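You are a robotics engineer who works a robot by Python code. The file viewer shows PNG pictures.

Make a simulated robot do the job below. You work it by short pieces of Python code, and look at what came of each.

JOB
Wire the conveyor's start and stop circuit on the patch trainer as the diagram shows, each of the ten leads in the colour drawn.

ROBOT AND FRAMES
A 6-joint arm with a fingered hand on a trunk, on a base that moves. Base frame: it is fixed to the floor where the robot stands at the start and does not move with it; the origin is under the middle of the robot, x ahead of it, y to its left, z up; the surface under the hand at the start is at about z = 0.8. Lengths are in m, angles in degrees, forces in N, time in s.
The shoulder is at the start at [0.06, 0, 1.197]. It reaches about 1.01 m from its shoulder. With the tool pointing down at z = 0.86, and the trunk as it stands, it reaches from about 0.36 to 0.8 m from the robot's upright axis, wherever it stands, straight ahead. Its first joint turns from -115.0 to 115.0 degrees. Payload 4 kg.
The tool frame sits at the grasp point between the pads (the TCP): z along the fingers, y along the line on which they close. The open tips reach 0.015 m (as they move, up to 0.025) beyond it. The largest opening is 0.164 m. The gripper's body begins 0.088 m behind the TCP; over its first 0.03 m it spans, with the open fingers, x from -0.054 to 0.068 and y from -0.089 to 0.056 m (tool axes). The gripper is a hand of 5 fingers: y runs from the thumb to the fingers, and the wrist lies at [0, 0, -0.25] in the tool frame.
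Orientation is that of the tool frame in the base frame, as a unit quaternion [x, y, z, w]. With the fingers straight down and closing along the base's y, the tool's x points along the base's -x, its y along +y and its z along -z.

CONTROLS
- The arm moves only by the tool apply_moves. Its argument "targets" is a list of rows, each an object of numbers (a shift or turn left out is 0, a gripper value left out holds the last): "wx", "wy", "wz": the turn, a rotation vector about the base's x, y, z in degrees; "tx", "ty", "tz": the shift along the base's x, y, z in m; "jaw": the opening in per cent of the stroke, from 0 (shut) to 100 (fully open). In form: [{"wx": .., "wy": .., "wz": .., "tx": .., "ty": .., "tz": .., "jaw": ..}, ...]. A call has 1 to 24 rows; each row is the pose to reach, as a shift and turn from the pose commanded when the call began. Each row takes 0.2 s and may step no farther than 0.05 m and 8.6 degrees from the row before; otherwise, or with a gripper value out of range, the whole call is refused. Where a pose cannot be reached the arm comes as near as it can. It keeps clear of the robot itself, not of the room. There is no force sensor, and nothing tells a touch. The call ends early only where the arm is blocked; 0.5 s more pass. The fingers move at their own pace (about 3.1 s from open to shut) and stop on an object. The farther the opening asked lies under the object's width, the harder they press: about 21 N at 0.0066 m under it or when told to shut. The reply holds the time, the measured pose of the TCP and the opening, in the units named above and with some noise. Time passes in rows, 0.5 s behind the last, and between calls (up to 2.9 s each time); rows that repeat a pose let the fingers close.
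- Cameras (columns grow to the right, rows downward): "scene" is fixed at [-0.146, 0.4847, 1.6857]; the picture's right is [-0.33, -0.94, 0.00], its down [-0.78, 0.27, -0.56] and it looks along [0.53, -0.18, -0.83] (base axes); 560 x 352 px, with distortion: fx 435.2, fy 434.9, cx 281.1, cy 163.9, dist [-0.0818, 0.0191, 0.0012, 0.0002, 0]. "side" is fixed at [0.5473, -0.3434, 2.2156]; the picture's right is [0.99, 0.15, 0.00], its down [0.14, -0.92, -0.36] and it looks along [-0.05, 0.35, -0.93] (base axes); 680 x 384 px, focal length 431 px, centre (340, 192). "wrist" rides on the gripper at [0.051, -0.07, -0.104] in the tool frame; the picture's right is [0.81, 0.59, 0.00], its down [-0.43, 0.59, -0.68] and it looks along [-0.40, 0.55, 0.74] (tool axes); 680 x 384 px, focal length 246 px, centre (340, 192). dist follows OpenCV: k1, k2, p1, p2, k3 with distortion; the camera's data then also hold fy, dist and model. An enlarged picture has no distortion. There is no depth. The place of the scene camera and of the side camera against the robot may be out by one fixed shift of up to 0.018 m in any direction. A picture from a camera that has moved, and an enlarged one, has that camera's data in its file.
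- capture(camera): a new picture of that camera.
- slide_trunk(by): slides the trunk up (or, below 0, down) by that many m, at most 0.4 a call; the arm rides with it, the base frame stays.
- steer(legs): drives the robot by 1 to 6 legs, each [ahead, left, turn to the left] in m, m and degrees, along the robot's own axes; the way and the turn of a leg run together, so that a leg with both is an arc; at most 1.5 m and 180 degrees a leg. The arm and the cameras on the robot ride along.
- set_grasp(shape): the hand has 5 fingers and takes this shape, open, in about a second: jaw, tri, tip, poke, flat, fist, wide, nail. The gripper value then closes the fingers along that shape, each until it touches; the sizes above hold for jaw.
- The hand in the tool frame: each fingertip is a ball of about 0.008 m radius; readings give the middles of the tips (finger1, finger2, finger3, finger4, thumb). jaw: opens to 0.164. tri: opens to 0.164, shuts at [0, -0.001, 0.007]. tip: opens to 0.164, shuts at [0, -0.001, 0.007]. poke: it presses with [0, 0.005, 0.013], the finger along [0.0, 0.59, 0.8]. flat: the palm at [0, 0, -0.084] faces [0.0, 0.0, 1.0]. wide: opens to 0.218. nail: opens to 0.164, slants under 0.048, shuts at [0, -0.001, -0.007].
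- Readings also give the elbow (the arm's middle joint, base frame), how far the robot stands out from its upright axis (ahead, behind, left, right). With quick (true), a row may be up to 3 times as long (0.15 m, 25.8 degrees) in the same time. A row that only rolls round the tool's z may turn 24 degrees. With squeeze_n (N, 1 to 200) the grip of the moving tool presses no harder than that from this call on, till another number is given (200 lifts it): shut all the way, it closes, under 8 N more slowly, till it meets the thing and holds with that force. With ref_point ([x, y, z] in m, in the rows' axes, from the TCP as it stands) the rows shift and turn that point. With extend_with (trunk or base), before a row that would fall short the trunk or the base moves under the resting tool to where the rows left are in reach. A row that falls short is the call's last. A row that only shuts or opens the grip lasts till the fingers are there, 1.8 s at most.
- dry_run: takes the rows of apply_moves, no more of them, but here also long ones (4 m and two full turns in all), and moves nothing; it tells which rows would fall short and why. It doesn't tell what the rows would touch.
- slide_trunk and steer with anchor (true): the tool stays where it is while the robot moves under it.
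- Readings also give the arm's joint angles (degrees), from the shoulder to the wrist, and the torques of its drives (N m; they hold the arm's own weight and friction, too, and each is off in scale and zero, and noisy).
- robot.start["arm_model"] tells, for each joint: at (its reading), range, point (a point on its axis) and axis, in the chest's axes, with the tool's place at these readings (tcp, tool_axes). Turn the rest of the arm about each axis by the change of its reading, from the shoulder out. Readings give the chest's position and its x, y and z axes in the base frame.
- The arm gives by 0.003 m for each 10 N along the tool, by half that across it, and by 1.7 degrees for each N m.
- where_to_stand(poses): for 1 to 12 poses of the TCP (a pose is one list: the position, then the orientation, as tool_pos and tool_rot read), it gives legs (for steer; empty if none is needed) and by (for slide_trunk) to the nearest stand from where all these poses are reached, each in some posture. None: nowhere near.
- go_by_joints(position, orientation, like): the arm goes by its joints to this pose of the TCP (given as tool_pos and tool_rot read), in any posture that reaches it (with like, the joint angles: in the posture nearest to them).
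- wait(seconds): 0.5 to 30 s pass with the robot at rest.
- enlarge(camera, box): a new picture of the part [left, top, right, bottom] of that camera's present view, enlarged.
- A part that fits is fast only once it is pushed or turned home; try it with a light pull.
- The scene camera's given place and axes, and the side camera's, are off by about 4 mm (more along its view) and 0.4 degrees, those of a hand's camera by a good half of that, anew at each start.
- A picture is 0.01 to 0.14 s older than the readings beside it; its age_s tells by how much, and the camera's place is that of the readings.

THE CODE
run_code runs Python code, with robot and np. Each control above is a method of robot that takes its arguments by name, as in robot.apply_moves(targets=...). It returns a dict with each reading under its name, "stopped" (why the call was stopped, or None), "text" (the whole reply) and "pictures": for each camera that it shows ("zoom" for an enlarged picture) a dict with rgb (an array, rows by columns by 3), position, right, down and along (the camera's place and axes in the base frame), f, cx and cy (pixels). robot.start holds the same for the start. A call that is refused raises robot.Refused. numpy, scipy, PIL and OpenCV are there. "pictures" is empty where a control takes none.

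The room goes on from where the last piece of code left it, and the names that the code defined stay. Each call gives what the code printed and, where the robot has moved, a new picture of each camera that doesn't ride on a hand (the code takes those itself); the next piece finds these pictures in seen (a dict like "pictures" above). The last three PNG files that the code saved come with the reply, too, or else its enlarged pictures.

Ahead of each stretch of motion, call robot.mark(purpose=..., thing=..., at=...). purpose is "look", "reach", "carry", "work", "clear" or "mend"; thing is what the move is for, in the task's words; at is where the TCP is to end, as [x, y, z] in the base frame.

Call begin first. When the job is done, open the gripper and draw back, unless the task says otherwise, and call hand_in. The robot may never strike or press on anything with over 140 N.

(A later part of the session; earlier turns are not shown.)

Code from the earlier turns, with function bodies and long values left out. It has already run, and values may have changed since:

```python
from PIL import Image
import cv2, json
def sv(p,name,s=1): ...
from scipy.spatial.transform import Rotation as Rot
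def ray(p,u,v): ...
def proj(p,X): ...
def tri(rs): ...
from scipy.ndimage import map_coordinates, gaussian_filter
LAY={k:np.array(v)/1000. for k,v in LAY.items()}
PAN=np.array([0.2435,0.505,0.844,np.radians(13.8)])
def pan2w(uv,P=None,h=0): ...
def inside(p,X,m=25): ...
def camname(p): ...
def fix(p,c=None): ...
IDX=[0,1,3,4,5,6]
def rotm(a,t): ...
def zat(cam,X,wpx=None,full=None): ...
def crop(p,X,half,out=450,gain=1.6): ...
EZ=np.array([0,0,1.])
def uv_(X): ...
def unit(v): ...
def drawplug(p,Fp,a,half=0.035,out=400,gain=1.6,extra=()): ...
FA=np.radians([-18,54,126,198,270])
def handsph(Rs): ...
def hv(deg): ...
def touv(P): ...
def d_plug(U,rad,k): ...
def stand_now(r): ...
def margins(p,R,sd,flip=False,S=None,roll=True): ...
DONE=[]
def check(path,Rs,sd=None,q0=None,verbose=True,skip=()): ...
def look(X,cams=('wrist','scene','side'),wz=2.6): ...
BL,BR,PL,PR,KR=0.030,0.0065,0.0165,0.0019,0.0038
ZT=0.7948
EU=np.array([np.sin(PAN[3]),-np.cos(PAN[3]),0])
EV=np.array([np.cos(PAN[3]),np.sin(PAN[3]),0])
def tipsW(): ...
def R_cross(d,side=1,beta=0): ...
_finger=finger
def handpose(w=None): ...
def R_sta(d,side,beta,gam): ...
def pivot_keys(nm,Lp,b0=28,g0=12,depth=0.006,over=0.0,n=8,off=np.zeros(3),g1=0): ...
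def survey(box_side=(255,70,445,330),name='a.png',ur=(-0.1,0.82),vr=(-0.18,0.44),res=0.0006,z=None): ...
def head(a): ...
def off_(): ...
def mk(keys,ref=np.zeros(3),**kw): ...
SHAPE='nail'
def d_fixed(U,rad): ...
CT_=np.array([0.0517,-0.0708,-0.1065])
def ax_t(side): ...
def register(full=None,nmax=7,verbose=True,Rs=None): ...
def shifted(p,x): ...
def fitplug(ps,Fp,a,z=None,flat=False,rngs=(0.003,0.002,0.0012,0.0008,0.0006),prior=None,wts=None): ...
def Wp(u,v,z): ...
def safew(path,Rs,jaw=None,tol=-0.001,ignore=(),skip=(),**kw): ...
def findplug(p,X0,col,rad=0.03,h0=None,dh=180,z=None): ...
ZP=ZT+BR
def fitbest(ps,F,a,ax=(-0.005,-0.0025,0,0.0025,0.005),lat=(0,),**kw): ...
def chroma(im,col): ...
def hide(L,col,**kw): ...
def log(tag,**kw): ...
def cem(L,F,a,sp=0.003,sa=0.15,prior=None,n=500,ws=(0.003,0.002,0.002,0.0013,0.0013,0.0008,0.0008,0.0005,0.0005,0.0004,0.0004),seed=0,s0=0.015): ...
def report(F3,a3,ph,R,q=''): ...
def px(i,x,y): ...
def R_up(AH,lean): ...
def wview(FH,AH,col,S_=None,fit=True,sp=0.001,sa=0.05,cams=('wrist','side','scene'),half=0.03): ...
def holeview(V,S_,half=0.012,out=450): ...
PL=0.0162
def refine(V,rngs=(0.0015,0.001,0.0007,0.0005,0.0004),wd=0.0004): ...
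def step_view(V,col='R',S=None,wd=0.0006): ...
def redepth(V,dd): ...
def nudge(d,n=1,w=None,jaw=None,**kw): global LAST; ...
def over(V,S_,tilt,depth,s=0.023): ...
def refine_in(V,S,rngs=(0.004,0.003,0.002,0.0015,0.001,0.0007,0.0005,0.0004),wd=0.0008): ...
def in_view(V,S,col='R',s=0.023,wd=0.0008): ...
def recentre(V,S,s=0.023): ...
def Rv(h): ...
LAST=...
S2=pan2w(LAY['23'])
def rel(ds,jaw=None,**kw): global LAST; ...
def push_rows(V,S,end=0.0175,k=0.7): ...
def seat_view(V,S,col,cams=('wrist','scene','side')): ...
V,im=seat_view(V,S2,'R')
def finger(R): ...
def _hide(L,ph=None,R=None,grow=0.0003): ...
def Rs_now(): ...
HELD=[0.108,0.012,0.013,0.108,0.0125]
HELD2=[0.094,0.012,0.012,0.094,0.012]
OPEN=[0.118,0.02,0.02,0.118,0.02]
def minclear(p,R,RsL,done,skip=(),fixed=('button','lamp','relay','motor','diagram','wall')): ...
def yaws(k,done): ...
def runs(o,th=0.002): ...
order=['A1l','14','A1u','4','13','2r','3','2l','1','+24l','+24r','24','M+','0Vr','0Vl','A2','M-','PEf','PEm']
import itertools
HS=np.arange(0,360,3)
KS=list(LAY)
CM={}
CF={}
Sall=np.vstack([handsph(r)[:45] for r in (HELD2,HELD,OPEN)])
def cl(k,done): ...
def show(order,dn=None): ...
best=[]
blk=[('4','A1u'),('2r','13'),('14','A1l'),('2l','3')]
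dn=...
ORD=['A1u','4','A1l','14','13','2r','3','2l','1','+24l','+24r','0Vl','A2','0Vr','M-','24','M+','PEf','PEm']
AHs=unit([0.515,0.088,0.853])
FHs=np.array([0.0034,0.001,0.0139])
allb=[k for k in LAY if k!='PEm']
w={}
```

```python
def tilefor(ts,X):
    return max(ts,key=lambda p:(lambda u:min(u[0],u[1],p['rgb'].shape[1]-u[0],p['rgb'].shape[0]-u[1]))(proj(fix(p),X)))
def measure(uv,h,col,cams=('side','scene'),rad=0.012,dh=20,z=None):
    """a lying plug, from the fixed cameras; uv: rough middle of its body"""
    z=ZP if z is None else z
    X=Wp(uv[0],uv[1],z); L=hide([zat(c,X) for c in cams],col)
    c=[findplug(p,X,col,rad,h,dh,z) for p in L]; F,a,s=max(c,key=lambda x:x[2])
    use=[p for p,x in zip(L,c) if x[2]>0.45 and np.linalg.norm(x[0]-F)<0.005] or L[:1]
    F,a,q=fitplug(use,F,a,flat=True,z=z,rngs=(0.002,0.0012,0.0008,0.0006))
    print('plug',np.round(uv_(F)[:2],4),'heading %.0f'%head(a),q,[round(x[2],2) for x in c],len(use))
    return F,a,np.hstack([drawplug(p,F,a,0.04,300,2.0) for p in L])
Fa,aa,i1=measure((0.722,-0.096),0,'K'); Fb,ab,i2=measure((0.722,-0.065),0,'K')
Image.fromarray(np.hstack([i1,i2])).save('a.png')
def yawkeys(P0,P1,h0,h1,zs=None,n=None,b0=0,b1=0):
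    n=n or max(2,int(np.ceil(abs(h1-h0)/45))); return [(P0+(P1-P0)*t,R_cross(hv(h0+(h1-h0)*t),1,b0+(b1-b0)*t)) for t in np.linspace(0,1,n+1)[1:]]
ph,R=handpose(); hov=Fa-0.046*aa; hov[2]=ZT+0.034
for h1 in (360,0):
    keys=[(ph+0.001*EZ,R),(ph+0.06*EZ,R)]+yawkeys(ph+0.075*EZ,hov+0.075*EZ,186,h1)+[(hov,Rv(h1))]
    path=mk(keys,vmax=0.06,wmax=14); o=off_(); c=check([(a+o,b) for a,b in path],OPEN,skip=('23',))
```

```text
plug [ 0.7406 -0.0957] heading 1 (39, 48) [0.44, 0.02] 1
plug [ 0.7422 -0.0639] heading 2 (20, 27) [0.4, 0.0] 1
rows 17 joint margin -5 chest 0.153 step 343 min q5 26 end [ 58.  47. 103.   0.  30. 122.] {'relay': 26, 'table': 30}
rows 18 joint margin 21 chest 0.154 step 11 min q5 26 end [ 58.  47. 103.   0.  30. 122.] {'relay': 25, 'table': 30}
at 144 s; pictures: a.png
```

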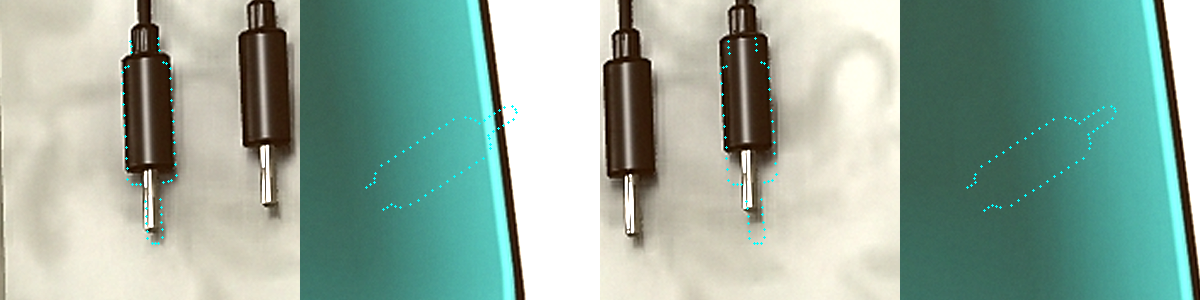

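```python
z=zat('side',Fa); q=fix(z); e=hv(90)
for t in np.arange(-0.012,0.0121,0.002):
    u=proj(q,Fa-0.018*aa+t*e); print(round(t*1000),z['rgb'][int(u[1]),int(u[0])],end='; ')
Fk=Wp(0.451,0.028,ZP); ak=hv(-88)
for cam in ('scene','wrist'):
    z=zat(cam,Fk,200 if cam=='wrist' else None); q=fix(z); print(); print(cam)
    for t in np.arange(-0.012,0.0121,0.002):
        u=proj(q,Fk-0.012*ak+t*EU)
        if inside(q,Fk,5): print(round(t*1000),z['rgb'][int(u[1]),int(u[0])],end='; ')
w=V['L'][0]; q=fix(w); ft=tipsW()+off_(); print()
for i in (4,1,2):
    u=proj(q,ft[i]+0.006*unit((ft[i]-S2)*[1,1,0])); print(w['rgb'][int(u[1]),int(u[0])])
wf=robot.capture(camera='wrist')['pictures']['wrist']; sv(wf,'a.png',1.5)
```

```text
-12 [107 105  97]; -10 [105 103  95]; -8 [105 102  95]; -6 [16  8  0]; -4 [38 30 22]; -2 [30 23 16]; 0 [80 76 71]; 2 [26 17 10]; 4 [25 15  6]; 6 [19  9  1]; 8 [86 81 77]; 10 [100  97  90]; 12 [102 100  91]; 
scene
-12 [49 40 31]; -10 [39 31 22]; -8 [25 14  3]; -6 [29 17  8]; -4 [32 20 10]; -2 [36 24 15]; 0 [37 25 15]; 2 [42 31 22]; 4 [30 18  9]; 6 [28 15  6]; 8 [81 73 62]; 10 [77 71 58]; 12 [77 70 58]; 
wrist
-12 [75 72 62]; -10 [75 72 61]; -8 [72 69 60]; -6 [71 68 59]; -4 [71 68 59]; -2 [70 67 58]; 0 [69 67 58]; 2 [69 66 56]; 4 [67 64 55]; 6 [66 63 54]; 8 [68 64 56]; 10 [68 65 56]; 12 [68 64 56]; 
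[24 26 16]
[26 34 25]
[23 16  5]
at 144 s; pictures: a.png
```

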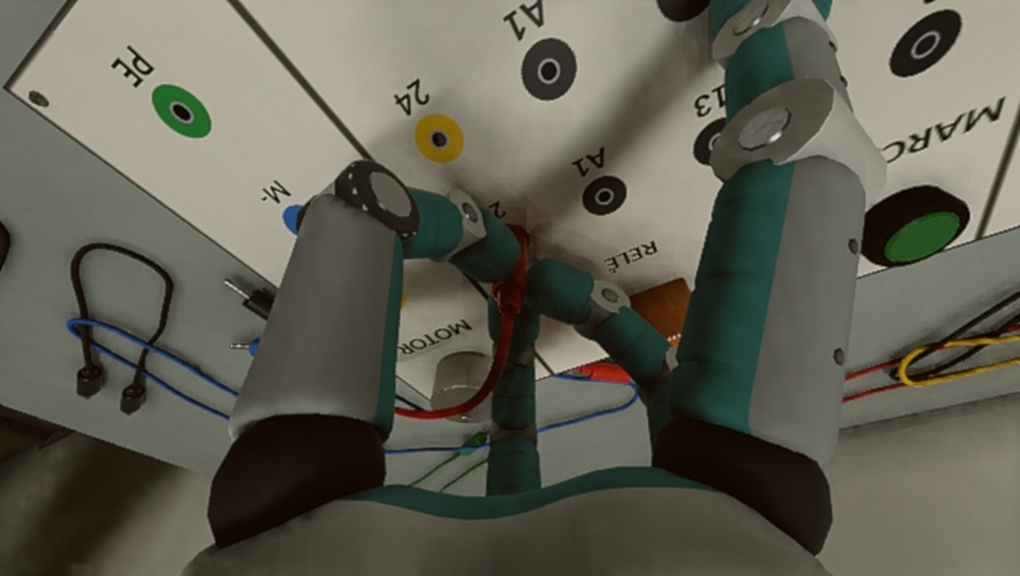

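```python
_chroma=chroma
def chroma(im,col):
    if col!='K': return _chroma(im,col)
    x=gaussian_filter(im.astype(np.float32),(0.8,0.8,0)); s=x.sum(-1)+10; ok=im.sum(-1)>0; bg=np.percentile(s[ok],75)
    rg=gaussian_filter(x[...,0]-x[...,1],1.5)
    return np.clip((np.log(bg/s)-0.25)/1.0,0,1)*np.clip((rg-1)/5,0,1)
def colmap(im,col):
    m=np.clip((chroma(im,col)-0.25)/0.4,0,1).astype(np.float32); m[im.sum(-1)==0]=0
    return cv2.morphologyEx(m,cv2.MORPH_CLOSE,cv2.getStructuringElement(cv2.MORPH_ELLIPSE,(7,7)))
Fa,aa,i1=measure((0.722,-0.096),0,'K',cams=('side',)); Fb,ab,i2=measure((0.722,-0.065),0,'K',cams=('side',))
Image.fromarray(np.hstack([i1,i2])).save('a.png')
```

```text
plug [ 0.7379 -0.0959] heading 0 (43, 49) [0.96] 1
plug [ 0.7344 -0.0645] heading 0 (44, 49) [0.96] 1
at 144 s; pictures: a.png
```

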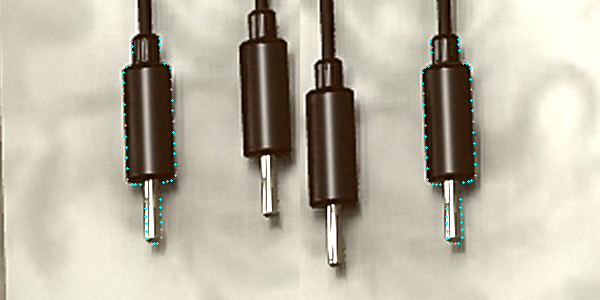

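```python
ph,R=handpose(); hov=Fa-0.050*aa; hov[2]=ZT+0.030; h1=head(aa)
robot.mark(purpose='clear',thing='red lead in socket 23',at=list(map(float,ph+0.06*EZ)))
def release(up=0.058,jaw=15.5):
    global LAST
    rows=[dict(tz=0.001,jaw=jaw),dict(tz=0.002,jaw=jaw),dict(tz=0.003,jaw=jaw),dict(tz=0.012,jaw=jaw),dict(tz=0.032,jaw=jaw),dict(tz=up,jaw=jaw)]
    LAST=robot.apply_moves(targets=rows,squeeze_n=3); print('t',LAST['clock'],'width',LAST['gripper_width'])
release()
ph,R=handpose()
robot.mark(purpose='reach',thing='black lead, first plug',at=list(map(float,hov-0.026*EZ+0.034*aa)))
keys=yawkeys(ph+0.015*EZ,hov+0.07*EZ,186,h1+15)+[(hov,Rv(h1))]
path=mk(keys,vmax=0.06,wmax=15,vend=0.25)
def locate3(F,a,col,z=None,wz=2.8):
    z=ZP if z is None else z
    L=hide(look(F-0.012*a,('wrist',),wz=wz),col)
    Fw,aw,qw=fitbest(L,F,a,ax=(-0.003,0,0.003),lat=(-0.002,0,0.002),flat=True,z=z)
    print('wrist',np.round(uv_(Fw)[:2],4),'heading %.0f'%head(aw),qw,'against the fixed cameras, mm',np.round((uv_(Fw)-uv_(F))*1000,1))
    return Fw,aw,drawplug(L[0],Fw,aw,0.05,450,2.0)
if safew(path,OPEN,jaw=15.5,quick=True):
    Fw,aw,im=locate3(Fa,aa,'K')
    z=hide([zat('side',S2+0.015*EZ)],'R')[0]
    Image.fromarray(np.hstack([im,drawplug(z,S2,-EZ,0.03,450,1.5)])).save('a.png')
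```

```text
t 145.6 width 0.0264
rows 15 joint margin 21 chest 0.152 step 12 min q5 29 end [ 58.  47. 103.   0.  29. 122.] {'table': 26, '23': 23}
t 149.0 err mm [-2.   0.  -0.8] deg 0.36 width 0.0264 q [57.7, 46.6, 0.0, 103.7, 0.4, 30.0, 121.4]
wrist [ 0.7408 -0.0962] heading -0 (31, 31) against the fixed cameras, mm [ 2.9 -0.4 -0. ]
at 149 s; pictures: scene, side, a.png
```

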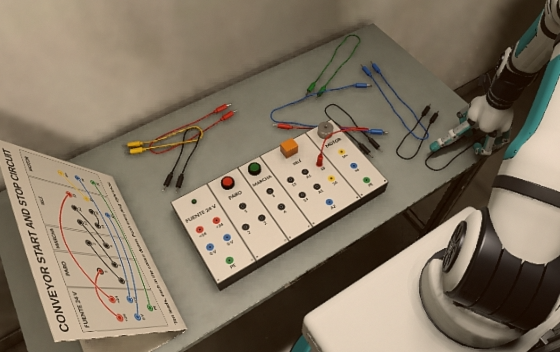

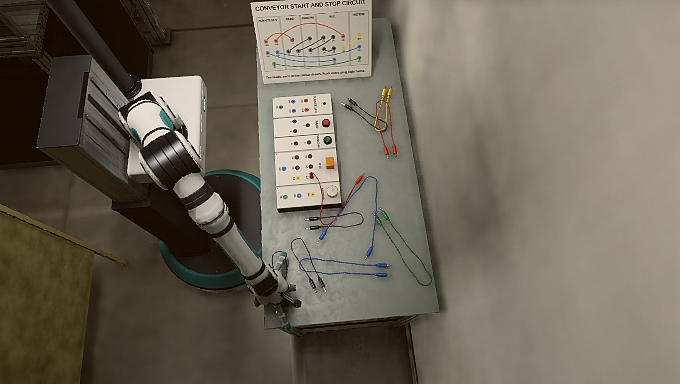

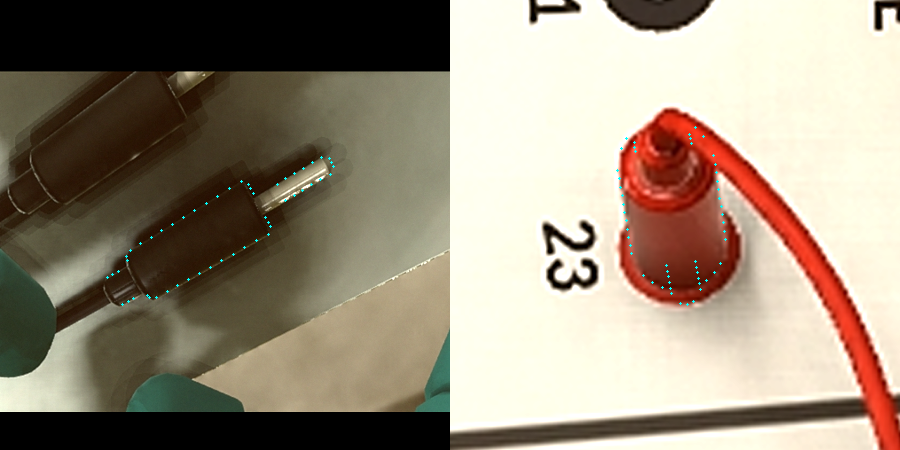

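```python
def pick(Fw,aw,col,thing,back=0.0,s=0.0168,z0=None,dyaw=0,lat=0.001,tol=-0.002,ignore=()):
    global LAST
    z0=ZT if z0 is None else z0
    Rp=R_cross(hv(head(aw)+dyaw),1); P0=Fw-s*aw+lat*Rp[:,1]; P0[2]=z0+0.0033
    robot.mark(purpose='reach',thing=thing,at=list(map(float,P0)))
    if back: keys=[(P0-back*aw+0.010*EZ,Rp),(P0-(back-0.005)*aw+0.0025*EZ,Rp),(P0-0.004*aw+0.002*EZ,Rp),(P0,Rp)]
    else: keys=[(P0+0.012*EZ,Rp),(P0,Rp)]
    if not safew(mk(keys,vmax=0.012,wmax=4),OPEN,jaw=15.5,tol=tol,ignore=ignore): return None
    ph,R=handpose(); print('hand over surface %.1f'%((ph[2]-z0)*1000),np.round((ph-P0)*1000,1))
    L=hide(look(Fw-0.012*aw,('wrist',),wz=2.8),col,ph=ph,R=R)
    F2,a2,q=fitbest(L,Fw,aw,ax=(-0.003,0,0.003),flat=True,z=z0+BR); fh=R.T@(F2-ph); print('plug in hand before shutting',np.round(fh*1000,1),'heading %.0f'%head(a2),q)
    return drawplug(L[0],F2,a2,0.05,450,2.0),fh,R.T@a2
def shutlift(col,thing,fh=None):
    global LAST
    LAST=robot.apply_moves(targets=[{'jaw':0}],squeeze_n=3); log('shut'); print(LAST['gripper_width'],LAST['clock'])
    robot.mark(purpose='carry',thing=thing,at=list(map(float,Wp(0.45,-0.0675,PAN[2]+0.004))))
    LAST=robot.apply_moves(targets=[{'tz':0.006},{'tz':0.014},{'tz':0.024}]); print(LAST['gripper_width'])
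    return cross_view(np.array([0.0168 if fh is None else fh[0],-0.0015,-0.003]),np.array([1.,0,0]),col)
def cross_view(FH,AH,col):
    ph,R=handpose(); L=hide(look(ph+R@FH,('wrist',),wz=3.2),col,ph=ph,R=R)
    pr=lambda F,a:np.array([(R[:,1]@(F-0.017*a-ph)+0.0015)/0.0007,(R[:,2]@(F-0.017*a-ph)+0.003)/0.001,(R[:,1]@a+0.02)/0.02])
    F,a,q=fitbest(L,ph+R@FH,R@AH,ax=(-0.003,0,0.003),prior=pr); fh,ah=report(F,a,ph,R,q)
    return fh,ah,drawplug(L[0],F,a,0.04,450,2.0)
o=pick(Fw,aw,'K','black lead, first plug',back=0.036)
Image.fromarray(o[0]).save('a.png')
```

```text
rows 7 joint margin 44 chest 0.172 step 2 min q5 28 end [ 60.  53.  96.   0.  31. 120.] {'table': -1}
t 150.9 err mm [ 1.9 -1.4  0.4] deg 0.34 width 0.0251 q [59.6, 52.6, 0.0, 96.0, 0.1, 31.0, 120.2]
hand over surface 4.8 [ 2.6 -1.3  1.5]
plug in hand before shutting [16.2  2.  -1.7] heading 1 (31, 40)
at 151 s; pictures: scene, side, a.png
```

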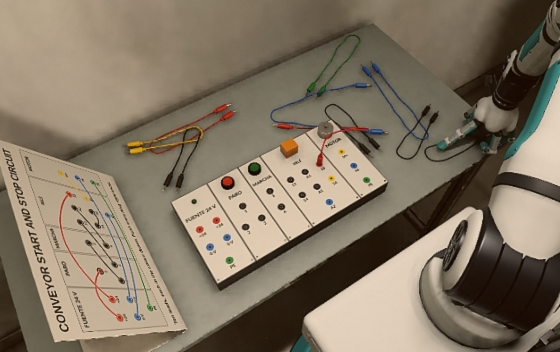

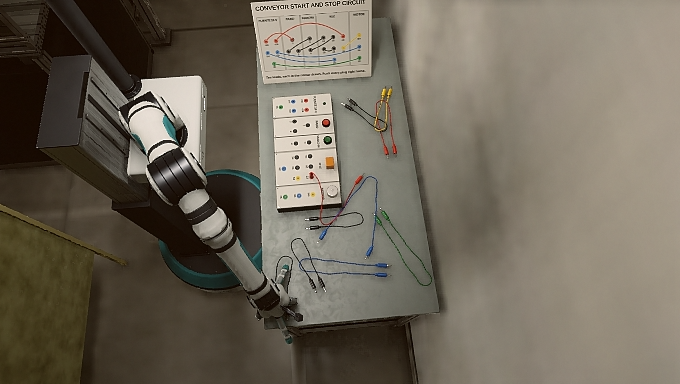

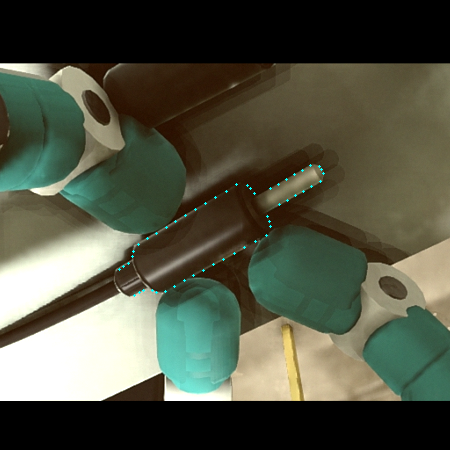

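```python
FH,AH,im=shutlift('K','black lead, first plug',o[1]); Image.fromarray(im).save('a.png')
def plan_station(FH,AH,h0,turn,lift=0.085,via=None):
    ref=FH-0.017*AH; K=pivot_keys('NR',0.017+PL+0.001,b0=19,g0=2,n=19,depth=0.0068)
    ph,R=handpose(); cur=ph+R@ref; h1=h0+turn; pre=K[0][0]+0.02*EU+0.008*EZ; far=K[0][0]+0.05*EU; far[2]=max(ZT+lift,PAN[2]+0.03)
    c0=cur.copy(); c0[2]=ZT+lift; pts=[c0]+[Wp(u,v,ZT+lift) for u,v in (via or [])]+[far]
    ln=np.r_[0,np.cumsum([np.linalg.norm(pts[i+1]-pts[i]) for i in range(len(pts)-1)])]; n=max(2,int(np.ceil(abs(turn)/40)),int(ln[-1]/0.06))
    keys=[(0.3*cur+0.7*c0+0.05*(pts[1]-c0),Rv(h0+0.04*turn))]
    for t in np.linspace(0,1,n+1)[1:]:
        P=np.array([np.interp(t*ln[-1],ln,[p[k] for p in pts]) for k in range(3)]); keys.append((P,R_cross(hv(h0+turn*t*0.93),1,10*t*t)))
    keys+=[(pre,R_sta(hv(180-0.015*turn),1,18,2)),(K[0][0]+0.005*EU,K[0][1])]
    return mk(keys,ref,vmax=0.035,wmax=8.4,vend=0.2),K,ref
path,K,ref=plan_station(FH,AH,0,180); o=off_(); c=check([(a+o,b) for a,b in path],HELD); print(c['Qs'][::3].round())
```

```text
shut tips R [107.7  14.4  14.2 111.6  12.8] z [-2.3 -8.1 -7.1 -5.2 -9. ] az [ -18.   56.  128. -162.  -91.] tq [-0.38, -24.87, -1.18, -4.46, 0.01, -0.01, 0.16]
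0.0121 153.0
0.0122
front [17.5 -0.8 -3.7] axis [ 1.    -0.013 -0.023] psi -1 (34, 35) ['T s=17.4 d=13.5', 'f2 s=8.6 d=13.1', 'f3 s=25.8 d=13.1'] off chord 4.8 | tip [ 0.7552 -0.094 ] -11.9 over panel tilt 91.5
rows 25 joint margin 11 chest 0.117 step 21 min q5 18 end [ 21.  34. 136. -76.  19.  53.] {'panel': 5, 'table': 9}
[[ 59.  48.  99.   0.  33. 118.]
 [ 57.  41. 105.   0.  34.  98.]
 [ 54.  39. 109.  -0.  33.  77.]
 [ 51.  37. 113.  -2.  32.  56.]
 [ 47.  35. 117.  -6.  30.  39.]
 [ 42.  33. 122. -12.  27.  24.]
 [ 38.  30. 127. -19.  23.  12.]
 [ 30.  29. 133. -42.  18.  18.]
 [ 21.  34. 136. -76.  19.  53.]]
at 154 s; pictures: scene, side, a.png
```

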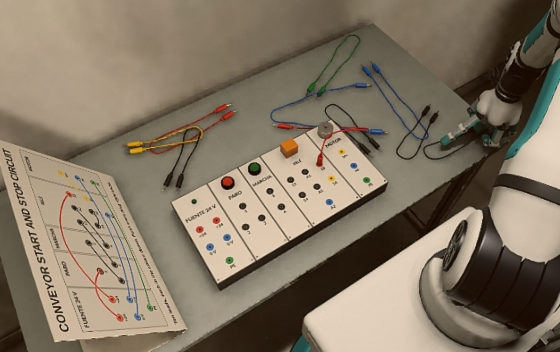

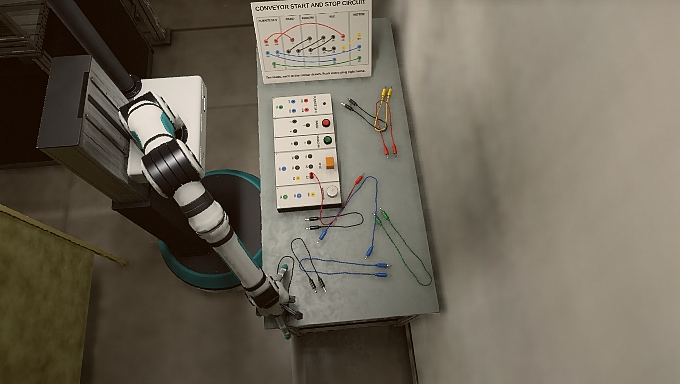

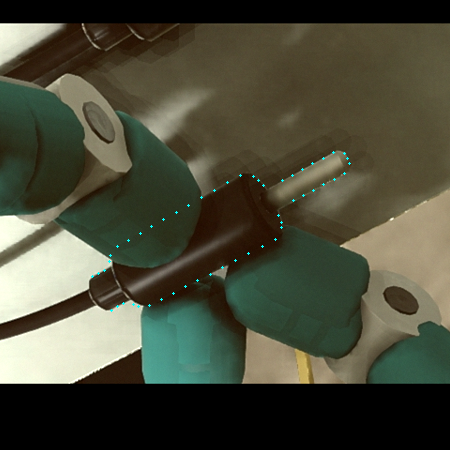

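```python
def plan_station(FH,AH,h0,turn,lift=0.085,via=None,vmax=0.04,wmax=10):
    ref=FH-0.017*AH; K=pivot_keys('NR',0.017+PL+0.001,b0=19,g0=2,n=19,depth=0.0068)
    ph,R=handpose(); cur=ph+R@ref; pre=K[0][0]+0.02*EU+0.008*EZ; far=K[0][0]+0.05*EU+0.008*EV; far[2]=PAN[2]+0.035
    c0=cur.copy(); c0[2]=max(ZT+lift,cur[2]); pts=[c0]+[Wp(w[0],w[1],ZT+(w[2] if len(w)>2 else lift)) for w in (via or [])]+[far]
    ln=np.r_[0,np.cumsum([np.linalg.norm(pts[i+1]-pts[i]) for i in range(len(pts)-1)])]; n=max(2,int(np.ceil(abs(turn)/40)),int(ln[-1]/0.05))
    keys=[(0.3*cur+0.7*c0+0.008*unit(pts[1]-c0),Rv(h0+0.04*turn))]
    for t in np.linspace(0,1,n+1)[1:]:
        P=np.array([np.interp(t*ln[-1],ln,[p[k] for p in pts]) for k in range(3)]); keys.append((P,R_cross(hv(h0+turn*t*0.93),1,10*t*t)))
    keys+=[(pre,R_sta(hv(180-0.015*turn),1,18,2)),(K[0][0]+0.005*EU,K[0][1])]
    return mk(keys,ref,vmax=vmax,wmax=wmax,vend=0.2),K,ref
def at_station(FH,AH,col):
    FH,AH,im=cross_view(FH,AH,col); x,obs=register(); ph,R=handpose(); T=uv_(ph+x[:3]+R@(FH+PL*AH)); print('tip',np.round(T[:2],4),'%.1f under the top'%((PAN[2]-T[2])*1000))
    return FH,AH,im,x
path,K,ref=plan_station(FH,AH,0,180,via=[(0.62,-0.035)])
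if safew(path,HELD,jaw=0,quick=True):
    FH,AH,im,x=at_station(FH,AH,'K'); Image.fromarray(im).save('a.png')
```

```text
rows 22 joint margin 11 chest 0.117 step 23 min q5 18 end [ 21.  34. 136. -76.  19.  53.] {'panel': 3, 'table': 9}
t 159.3 err mm [-2.6  0.5 -0.4] deg 0.47 width 0.0119 q [21.5, 32.6, 0.0, 136.7, -73.8, 18.7, 50.0]
front [17.6 -1.5 -3.4] axis [ 1.    -0.003 -0.007] psi -0 (30, 30) ['T s=17.8 d=12.7', 'f2 s=9.4 d=13.3', 'f3 s=25.4 d=13.4'] off chord 5.0 | tip [ 0.4212 -0.0695] -7.0 over panel tilt 71.9
no sockets seen
tip [ 0.4212 -0.0695] 7.0 under the top
at 160 s; pictures: scene, side, a.png
```

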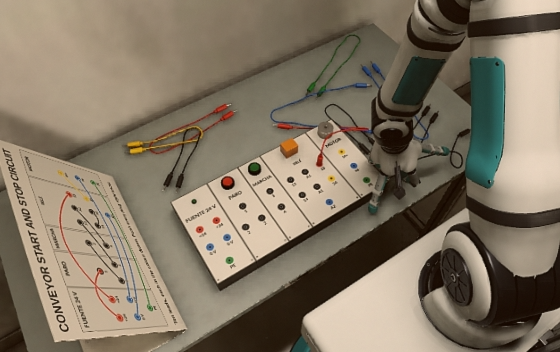

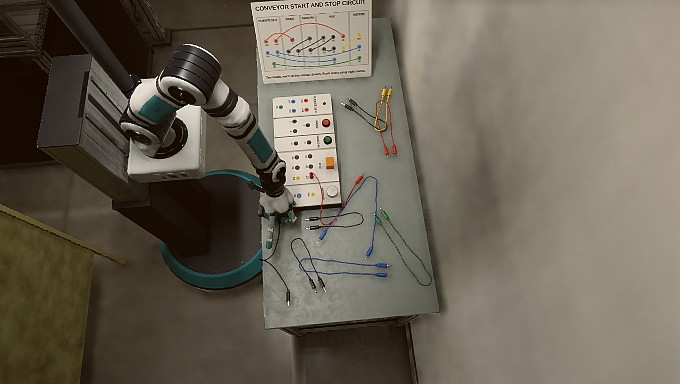

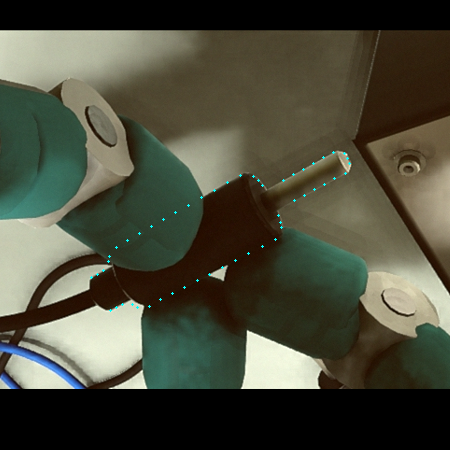

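```python
AHL=unit([0.5257,0.1036,0.8444]); FHR=np.array([0.0122,0.002,0.0098]); AHR=unit([0.80,0.165,0.575])
def tilt_view(col,psis=(30,38,46,54),F0=None,A0=None,reg=True):
    """the tipped plug in the hand, from the wrist camera"""
    x=register()[0] if reg else np.zeros(6); ph,R=handpose(); ph=ph+x[:3]
    L=hide(look(ph+R@FHR,('wrist','side'),wz=3.0),col,ph=ph,R=R); L[0]=dict(shifted(L[0],x),hide=L[0]['hide'],col=col)
    def pv(F,A):
        P=(F-0.023*A-ph)@R; Ah=A@R; ps=np.degrees(np.arcsin(Ah[:,2])); ay=np.interp(ps,[35,46,58],[0.165,0.07,0.07])
        return 0.5*((P[:,1]+0.0016)/0.0007)**2+0.5*((Ah[:,1]-ay)/0.035)**2
    best=None
    for ps in psis:
        a=unit([np.cos(np.radians(ps)),np.interp(ps,[35,46],[0.165,0.07]),np.sin(np.radians(ps))]); f=np.array([-0.0062,-0.0016,-0.0034])+0.023*a
        F,A,q=cem(L[:1],ph+R@f,R@a,sp=0.0015,sa=0.06,prior=pv,n=200,ws=(0.002,0.0013,0.001,0.0007,0.0005,0.0004))
        if best is None or q[0]>best[2][0]: best=(F,A,q)
    F,a,q=best
    def pr(f,b):
        P=R.T@(f-0.023*b-ph); ah=R.T@b; ay=np.interp(np.degrees(np.arcsin(ah[2])),[35,46,58],[0.165,0.07,0.07])
        return np.array([(P[1]+0.0016)/0.0003,(ah[1]-ay)/0.02])
    F,a,q2=fitplug(L[:1],F,a,rngs=(0.0012,0.0008,0.0006,0.0004),prior=pr)
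    V=dict(x=x,ph=ph,R=R,F=F,a=a,L=L,cam=L[0]['position'],q=q2); V['FH'],V['AH']=report(F,a,ph,R,(q,q2)); return V
def do_pivot(K,ref,n=12):
    robot.mark(purpose='work',thing=THING+': tip the plug pin-down against the panel wall',at=list(map(float,K[n-1][0])))
    return safew(mk(K[:n],ref,vmax=0.004,wmax=3,vstart=0.7,vend=0.6),HELD,jaw=0,tol=-0.002)
def to_temp(V,S,lean=191,h=0.010):
    Ri=R_up(AHL,lean); ph,R=handpose(); tipH=V['FH']+PL*V['AH']; T=ph+R@tipH; tR=0.5*(tipH+FHR+PL*AHR)
    Rm=(Rot.from_matrix(R)*Rot.from_rotvec(0.35*(Rot.from_matrix(R).inv()*Rot.from_matrix(Ri)).as_rotvec())).as_matrix()
    end=S+h*EZ-0.003*EU-0.005*EV+Ri@(tipH-tR)
    robot.mark(purpose='carry',thing=THING+': stand the plug in a free socket',at=list(map(float,end-Ri@tipH)))
    T2=T.copy(); T2[2]=PAN[2]+0.012
    return safew(mk([(T+0.003*EU+0.006*EZ,R),(T2+0.003*EU,Rm),(end+0.006*EZ+0.008*EU-0.001*EV,Ri),(end,Ri)],tipH,vmax=0.014,wmax=6.5),HELD,jaw=0)
def pic(V,S,side=True):
    return np.hstack([holeview(V,S),drawplug(V['L'][0],V['F'],V['a'],0.036,450,2.0)]+([drawplug(V['L'][1],V['F'],V['a'],0.025,450,2.0,extra=[S])] if side else []))
THING='black lead'; S_=pan2w(LAY['PEm'])
if do_pivot(K,ref):
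    log('pivot'); V=tilt_view('K',(40,48)); im0=drawplug(V['L'][0],V['F'],V['a'],0.036,450,2.0)
    Image.fromarray(im0).save('a.png')
    if V['q'][0]>=18 and 30<np.degrees(np.arcsin(V['AH'][2]))<60 and to_temp(V,S_):
        log('hover'); V=tilt_view('K'); Image.fromarray(np.hstack([im0,pic(V,S_)])).save('a.png')
```

```text
rows 9 joint margin 10 chest 0.114 step 8 min q5 14 end [ 26.  28. 137. -30.  14.   3.] {'panel': 4, 'table': 9}
t 162.3 err mm [ 1.5 -1.1 -0.9] deg 0.48 width 0.0097 q [25.6, 27.8, 0.0, 136.8, -30.3, 14.7, 3.1]
pivot tips R [107.6  12.2  13.7 111.6  11.7] z [-3.1 -8.6 -7.3 -5.2 -7.9] az [ -18.   54.  125. -162.  -88.] tq [-0.14, -15.43, -0.86, -2.13, -0.08, -0.08, 0.15]
wrist tied to ['PEm', '24'] shift [-0.5 -0.8  0.2] [ 0.04 -0.01 -0.08] rms 0.3
front [11.5  2.2  9.1] axis [0.87  0.17  0.463] psi 28 ([-0.2], (12, 12)) ['T s=19.8 d=14.5', 'f2 s=10.7 d=16.7', 'f3 s=22.8 d=14.3'] off chord 7.8 | tip [ 0.411  -0.0622] -2.6 over panel tilt 54.7
at 166 s; pictures: scene, side, a.png
```

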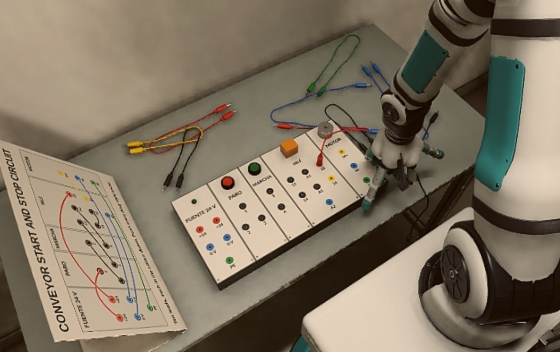

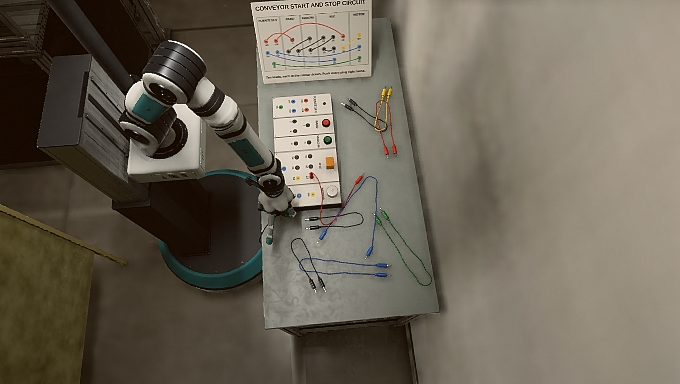

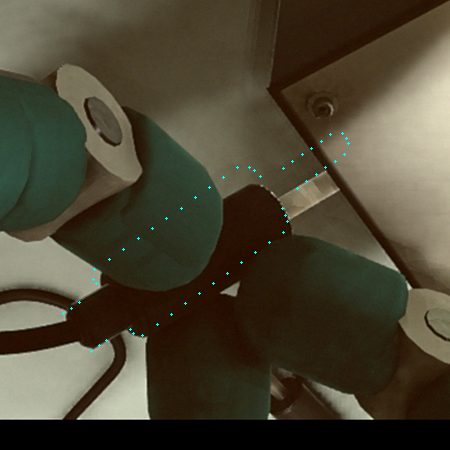

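```python
z1=robot.enlarge(camera='scene',box=[340,130,480,270])['pictures']['zoom']; z2=robot.enlarge(camera='side',box=[220,180,340,300])['pictures']['zoom']
wf=robot.capture(camera='wrist')['pictures']['wrist']
def g_(p,h=560,gain=1.8):
    im=np.clip(255*(np.asarray(p['rgb'])/255.*gain)**0.85,0,255).astype(np.uint8); return cv2.resize(im,(int(im.shape[1]*h/im.shape[0]),h),interpolation=cv2.INTER_CUBIC)
Image.fromarray(np.hstack([g_(z1),g_(z2)])).save('a.png'); Image.fromarray(g_(wf,700,2.2)).save('b.png')
Image.fromarray(np.hstack([crop(V['L'][0],V['F']-0.008*V['a'],0.034,600,3.5)[0],crop(V['L'][1],V['F']-0.008*V['a'],0.034,600,3.0)[0]])).save('c.png')
```

```text
at 171 s; pictures: a.png, b.png, c.png
```

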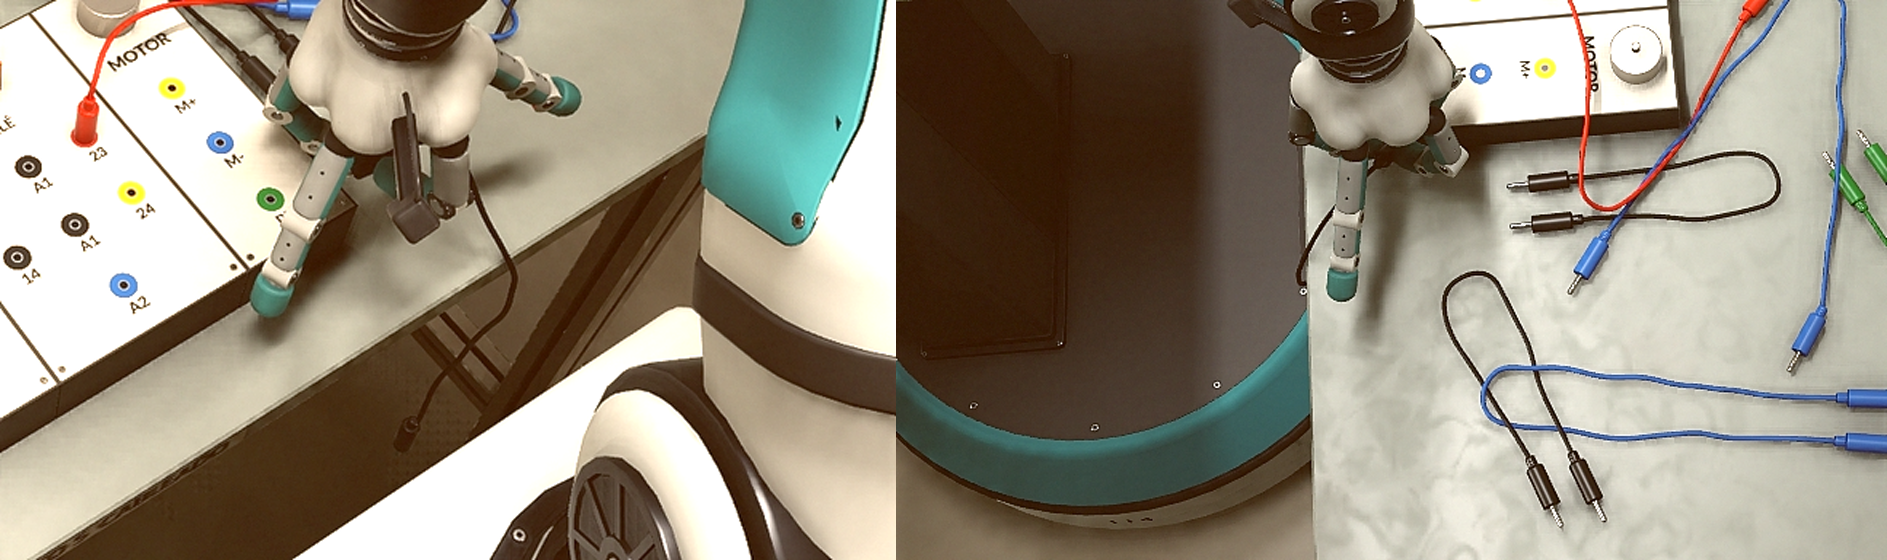

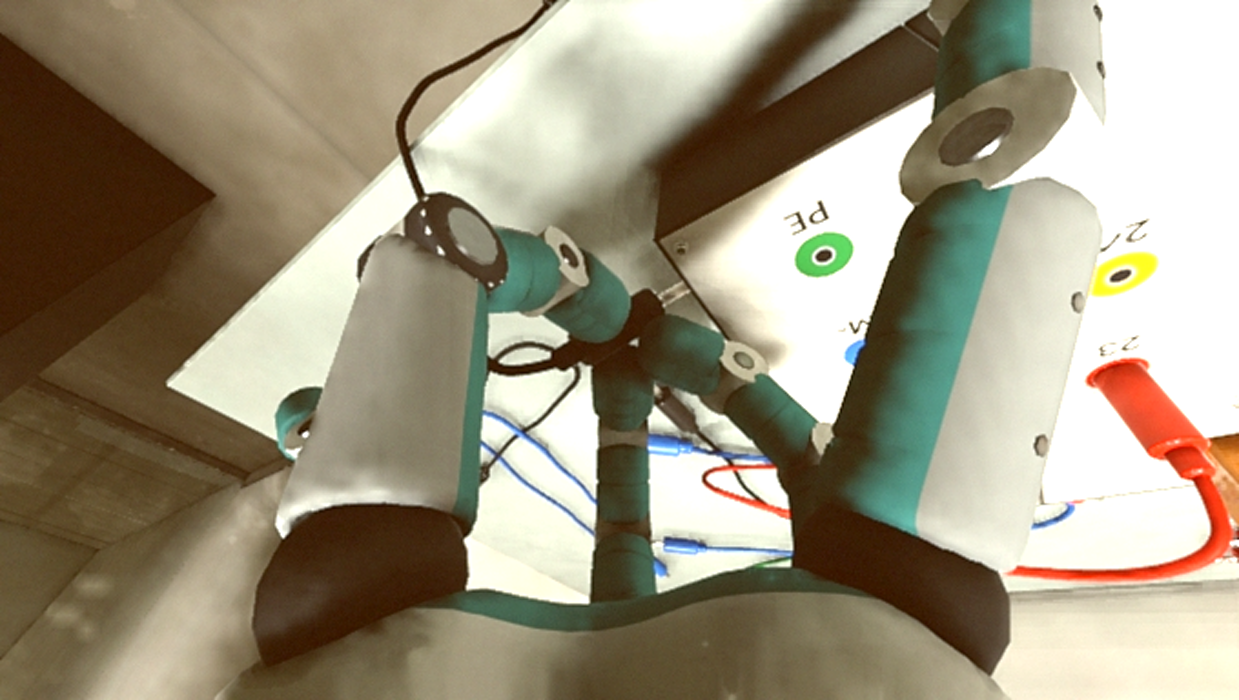

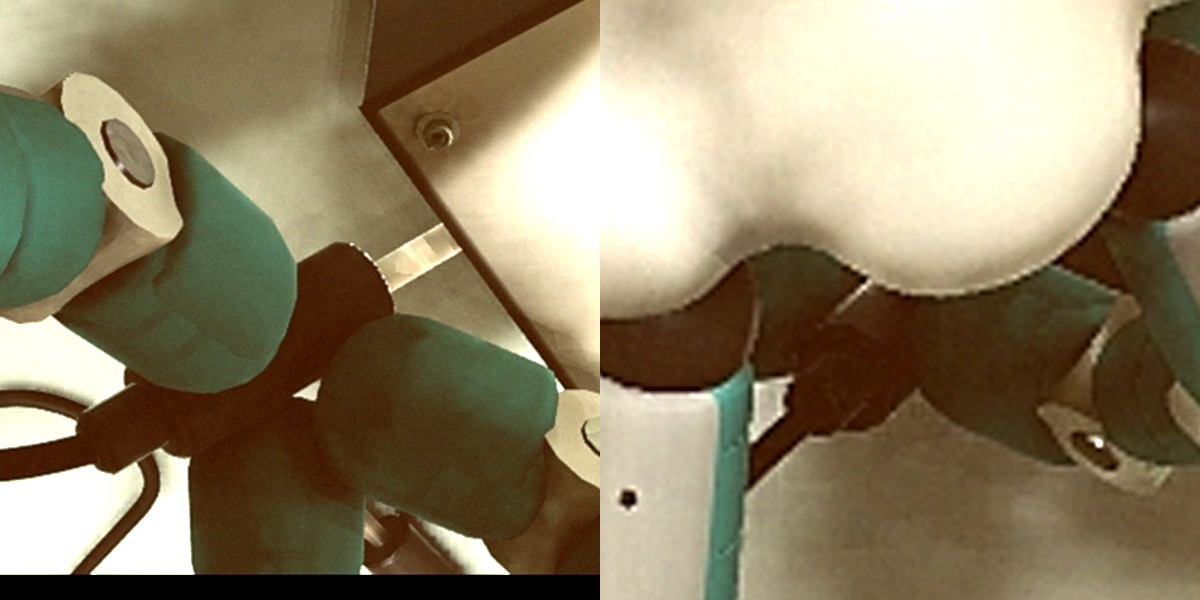

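```python
Ms=[crop(x_,V['F']-0.008*V['a'],0.034,600)[1] for x_ in V['L']]
def from_points(V,rearW,rearS,frontW,sr=0.038):
    """plug from the boot's end seen in two cameras and the pin's base in the wrist camera"""
    B,e=tri([ray(V['L'][0],*rearW),ray(V['L'][1],*rearS)]); o_,d_=ray(V['L'][0],*frontW)
    b=(B-o_)@d_; disc=sr**2-(np.linalg.norm(B-o_)**2-b*b); F=o_+d_*(b+np.sqrt(max(disc,0))); return F,unit(F-B),e
F3,a3,e=from_points(V,px(0,99,443),px(1,200,418),px(0,368,279)); print(e)
report(F3,a3,V['ph'],V['R'])
V2=refine(dict(V,F=F3,a=a3),wd=0.0005)
Image.fromarray(np.hstack([drawplug(p,V2['F'],V2['a'],0.034,600,3.0) for p in V2['L']])).save('a.png')
```

```text
[np.float64(0.001112852173248348), np.float64(0.0011128521732483257)]
front [10.7  6.  10.3] axis [0.727 0.372 0.577] psi 35  ['T s=24.5 d=12.2', 'f2 s=12.1 d=15.4', 'f3 s=21.6 d=14.5'] off chord 5.5 | tip [ 0.4145 -0.0551] -5.3 over panel tilt 47.5
front [ 8.9  7.1 10.7] axis [0.681 0.392 0.618] psi 38 (30, 32) ['T s=24.6 d=12.8', 'f2 s=12.1 d=15.4', 'f3 s=20.9 d=13.7'] off chord 5.4 | tip [ 0.4171 -0.0537] -6.1 over panel tilt 44.7
at 171 s; pictures: a.png
```

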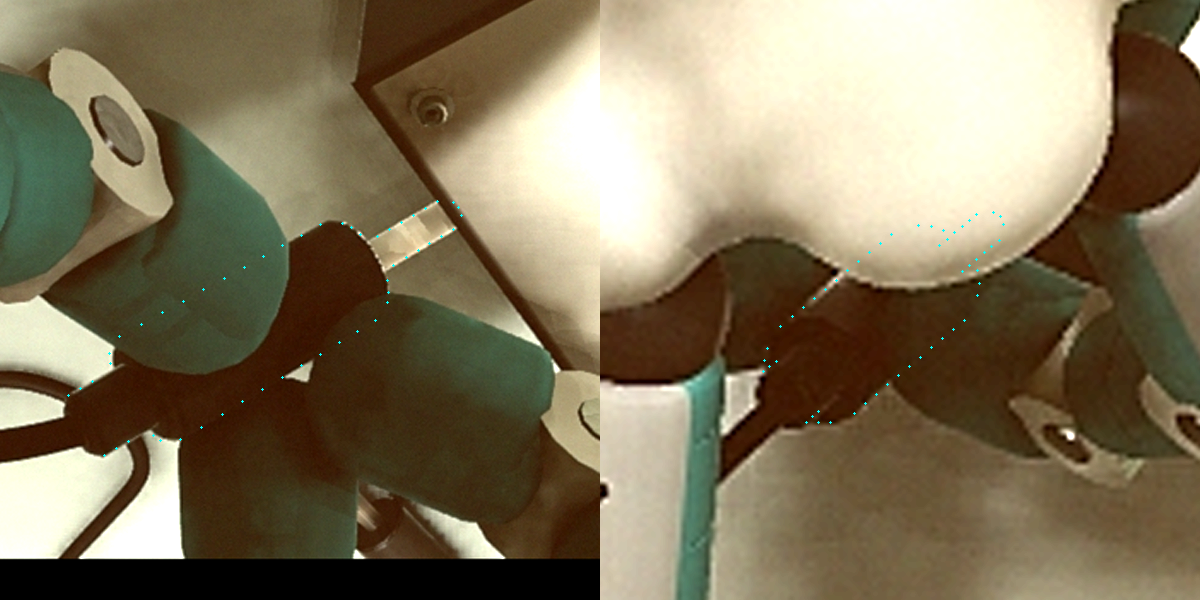

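```python
V=V2
def final_axis(AH,psi=57,k=1.0):
    c=unit([-0.33,0.944,0]); n=np.array([0.944,0.33,0]); w=(AH@c)*k
    return w*c+np.sqrt(1-w*w)*(np.cos(np.radians(psi))*n+np.sin(np.radians(psi))*np.array([0,0,1.]))
def lean_table(V,S,AL,leans,done=None):
    done=DONE if done is None else done; pinH=V['FH']-0.023*V['AH']; q0=np.array(LAST['joint angles'])[IDX]
    for lean in leans:
        Ri=R_up(AL,lean); w={}; a0_=Ri@V['AH']; jm=99
        for a,dep in ((a0_,-0.006),(a0_,0.003),(-EZ,0.004),(-EZ,0.013)):
            p=S-(0.039-dep)*a-Ri@pinH
            for Rs in (HELD,HELD2):
                Sp=handsph(Rs); U=touv(Sp[:,:3]@Ri.T+p); o=d_fixed(U,Sp[:,3])
                for k in done: o[k]=d_plug(U,Sp[:,3],k)
                for k,v in o.items(): w[k]=min(w.get(k,9),v.min())
            q,j,cm=min([margins(p,Ri,stand_now(LAST),f) for f in (False,True)],key=lambda x:np.abs(x[0]-q0).sum()); jm=min(jm,j)
        print(lean,'tool x %.0f'%head(Ri[:,0]),'tilt %.0f'%np.degrees(np.arccos(-a0_[2])),'jm %.0f'%jm,{k:round(v*1000) for k,v in w.items() if v<0.02})
AL=final_axis(V['AH'],56); print(AL); lean_table(V,S_,AL,range(150,200,8))
```

```text
[0.4742 0.32   0.8202]
150 tool x -171 tilt 17 jm 20 {'panel': -4, 'table': 19}
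158 tool x -163 tilt 17 jm 17 {'panel': 4, 'table': 19}
166 tool x -155 tilt 17 jm 14 {'panel': 4, 'table': 19}
174 tool x -147 tilt 17 jm 11 {'panel': 4, 'table': 19}
182 tool x -139 tilt 17 jm 8 {'panel': 4, 'table': 19}
190 tool x -131 tilt 17 jm 5 {'panel': 4, 'table': 19}
198 tool x -123 tilt 17 jm 2 {'panel': 4, 'table': 19}
at 171 s; pictures: none, as the robot has not moved
```

```python
def to_temp(V,S,AL,lean,h=0.007):
    Ri=R_up(AL,lean); ph,R=handpose(); tipH=V['FH']+PL*V['AH']; T=ph+R@tipH
    Rm=(Rot.from_matrix(R)*Rot.from_rotvec(0.35*(Rot.from_matrix(R).inv()*Rot.from_matrix(Ri)).as_rotvec())).as_matrix()
    dr=unit(Ri@(tipH-CT_)); end=S-dr*h/abs(dr[2])
    robot.mark(purpose='carry',thing=THING+': stand the plug in a free socket',at=list(map(float,end-Ri@tipH)))
    T2=T.copy(); T2[2]=PAN[2]+0.011
    return safew(mk([(T+0.003*EU+0.006*EZ,R),(T2+0.003*EU,Rm),(end+0.006*EZ+0.008*EU-0.001*EV,Ri),(end,Ri)],tipH,vmax=0.014,wmax=6.5),HELD,jaw=0)
def track(V,col,wide=True,wd=0.0003):
    """the held plug again, after a move: search the turn about the pinch, keep the pinch's depth"""
    V2=wview(V['FH'],V['AH'],col,fit=False); ph,R=V2['ph'],V2['R']; c=unit([-0.33,0.944,0]); pin=V['FH']-0.023*V['AH']; best=None
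    def pr(f,b):
        P=R.T@(f-0.023*b-ph); return np.array([(P-pin)@c/wd,((R.T@b)@c-V['AH']@c)/0.02])
    for d in ((0,-4,4,-8,8,-13,-19) if wide else (0,)):
        a=rotm(c,np.radians(-d))@V['AH']; F,A,q=fitplug(V2['L'][:1],ph+R@(pin+0.023*a),R@a,rngs=(0.002,0.0012,0.0008,0.0005,0.0004),prior=pr)
        if best is None or q[0]>best[2][0]+1: best=(F,A,q)
    V2.update(F=best[0],a=best[1],q=best[2]); V2['FH'],V2['AH']=report(best[0],best[1],ph,R,best[2]); return V2
if to_temp(V,S_,AL,162):
    log('hover'); V=track(V,'K'); Image.fromarray(pic(V,S_)).save('a.png')
```

```text
rows 10 joint margin 10 chest 0.115 step 9 min q5 15 end [ -2.  34. 132. -55.  41.  36.] {'panel': 17}
t 177.9 err mm [-0.7  1.3 -2.3] deg 0.43 width 0.0 q [-1.4, 33.1, 0.0, 132.9, -55.2, 41.3, 36.3]
hover tips R [112.6   8.5   7.9 108.2   5.9] z [-5.8 -4.7 -4.9 -2.  -6.8] az [ -18.   43.  137. -162.  -88.] tq [0.29, -17.4, -0.88, -1.59, -0.11, 0.64, 0.02]
wrist tied to ['A2', 'PEm', 'A1l', 'A1u', 'M+'] shift [-0.1  1.4  0.6] [ 0.05 -0.03  0.04] rms 0.3
front [13.9  8.8  7.2] axis [0.413 0.297 0.861] psi 59 (9, 9) ['T s=22.0 d=10.6', 'f2 s=14.3 d=2.2', 'f3 s=19.5 d=12.8'] off chord -9.7 | tip [ 0.371  -0.0516] 6.4 over panel tilt 4.5
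at 178 s; pictures: scene, side, a.png
```

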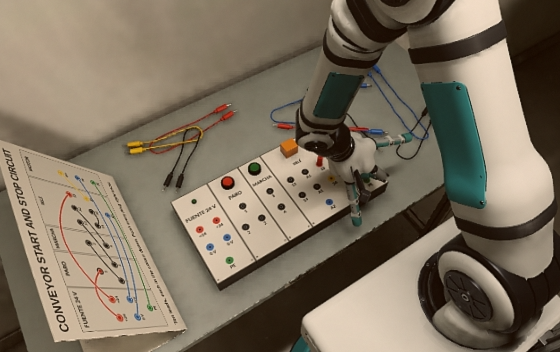

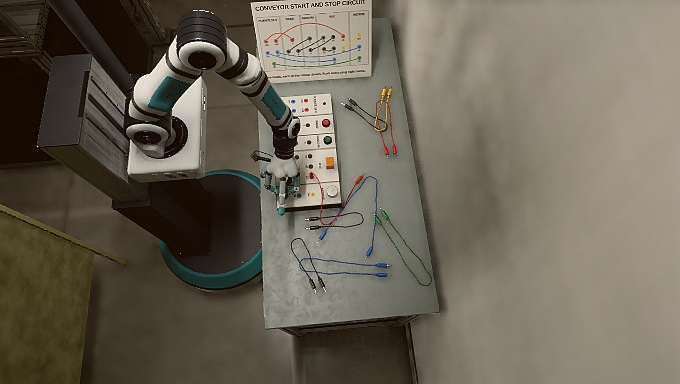

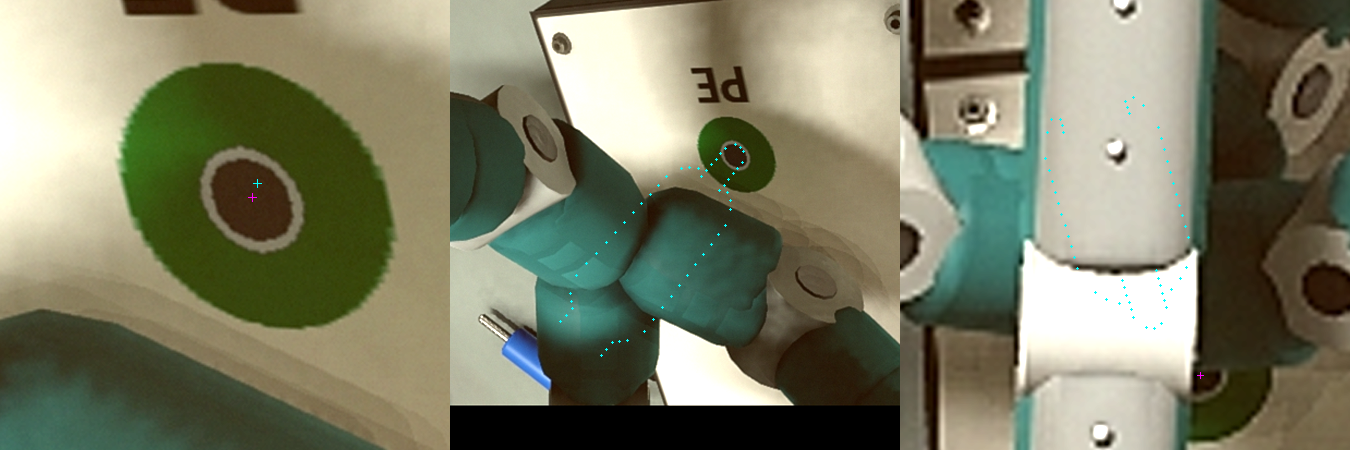

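```python
z1=robot.enlarge(camera='scene',box=[280,150,500,310])['pictures']['zoom']; z2=robot.enlarge(camera='side',box=[150,150,310,310])['pictures']['zoom']
wf=robot.capture(camera='wrist')['pictures']['wrist']
Image.fromarray(np.hstack([g_(z1,620,2.6),g_(z2,620,2.6)])).save('a.png'); Image.fromarray(g_(wf,700,2.2)).save('b.png')
print(LAST['stands out'],LAST['trunk travel left (down, up)'])
```

```text
[0.482, 0.342, 0.309, 0.308] [-0.725, 0.265]
at 178 s; pictures: b.png
```

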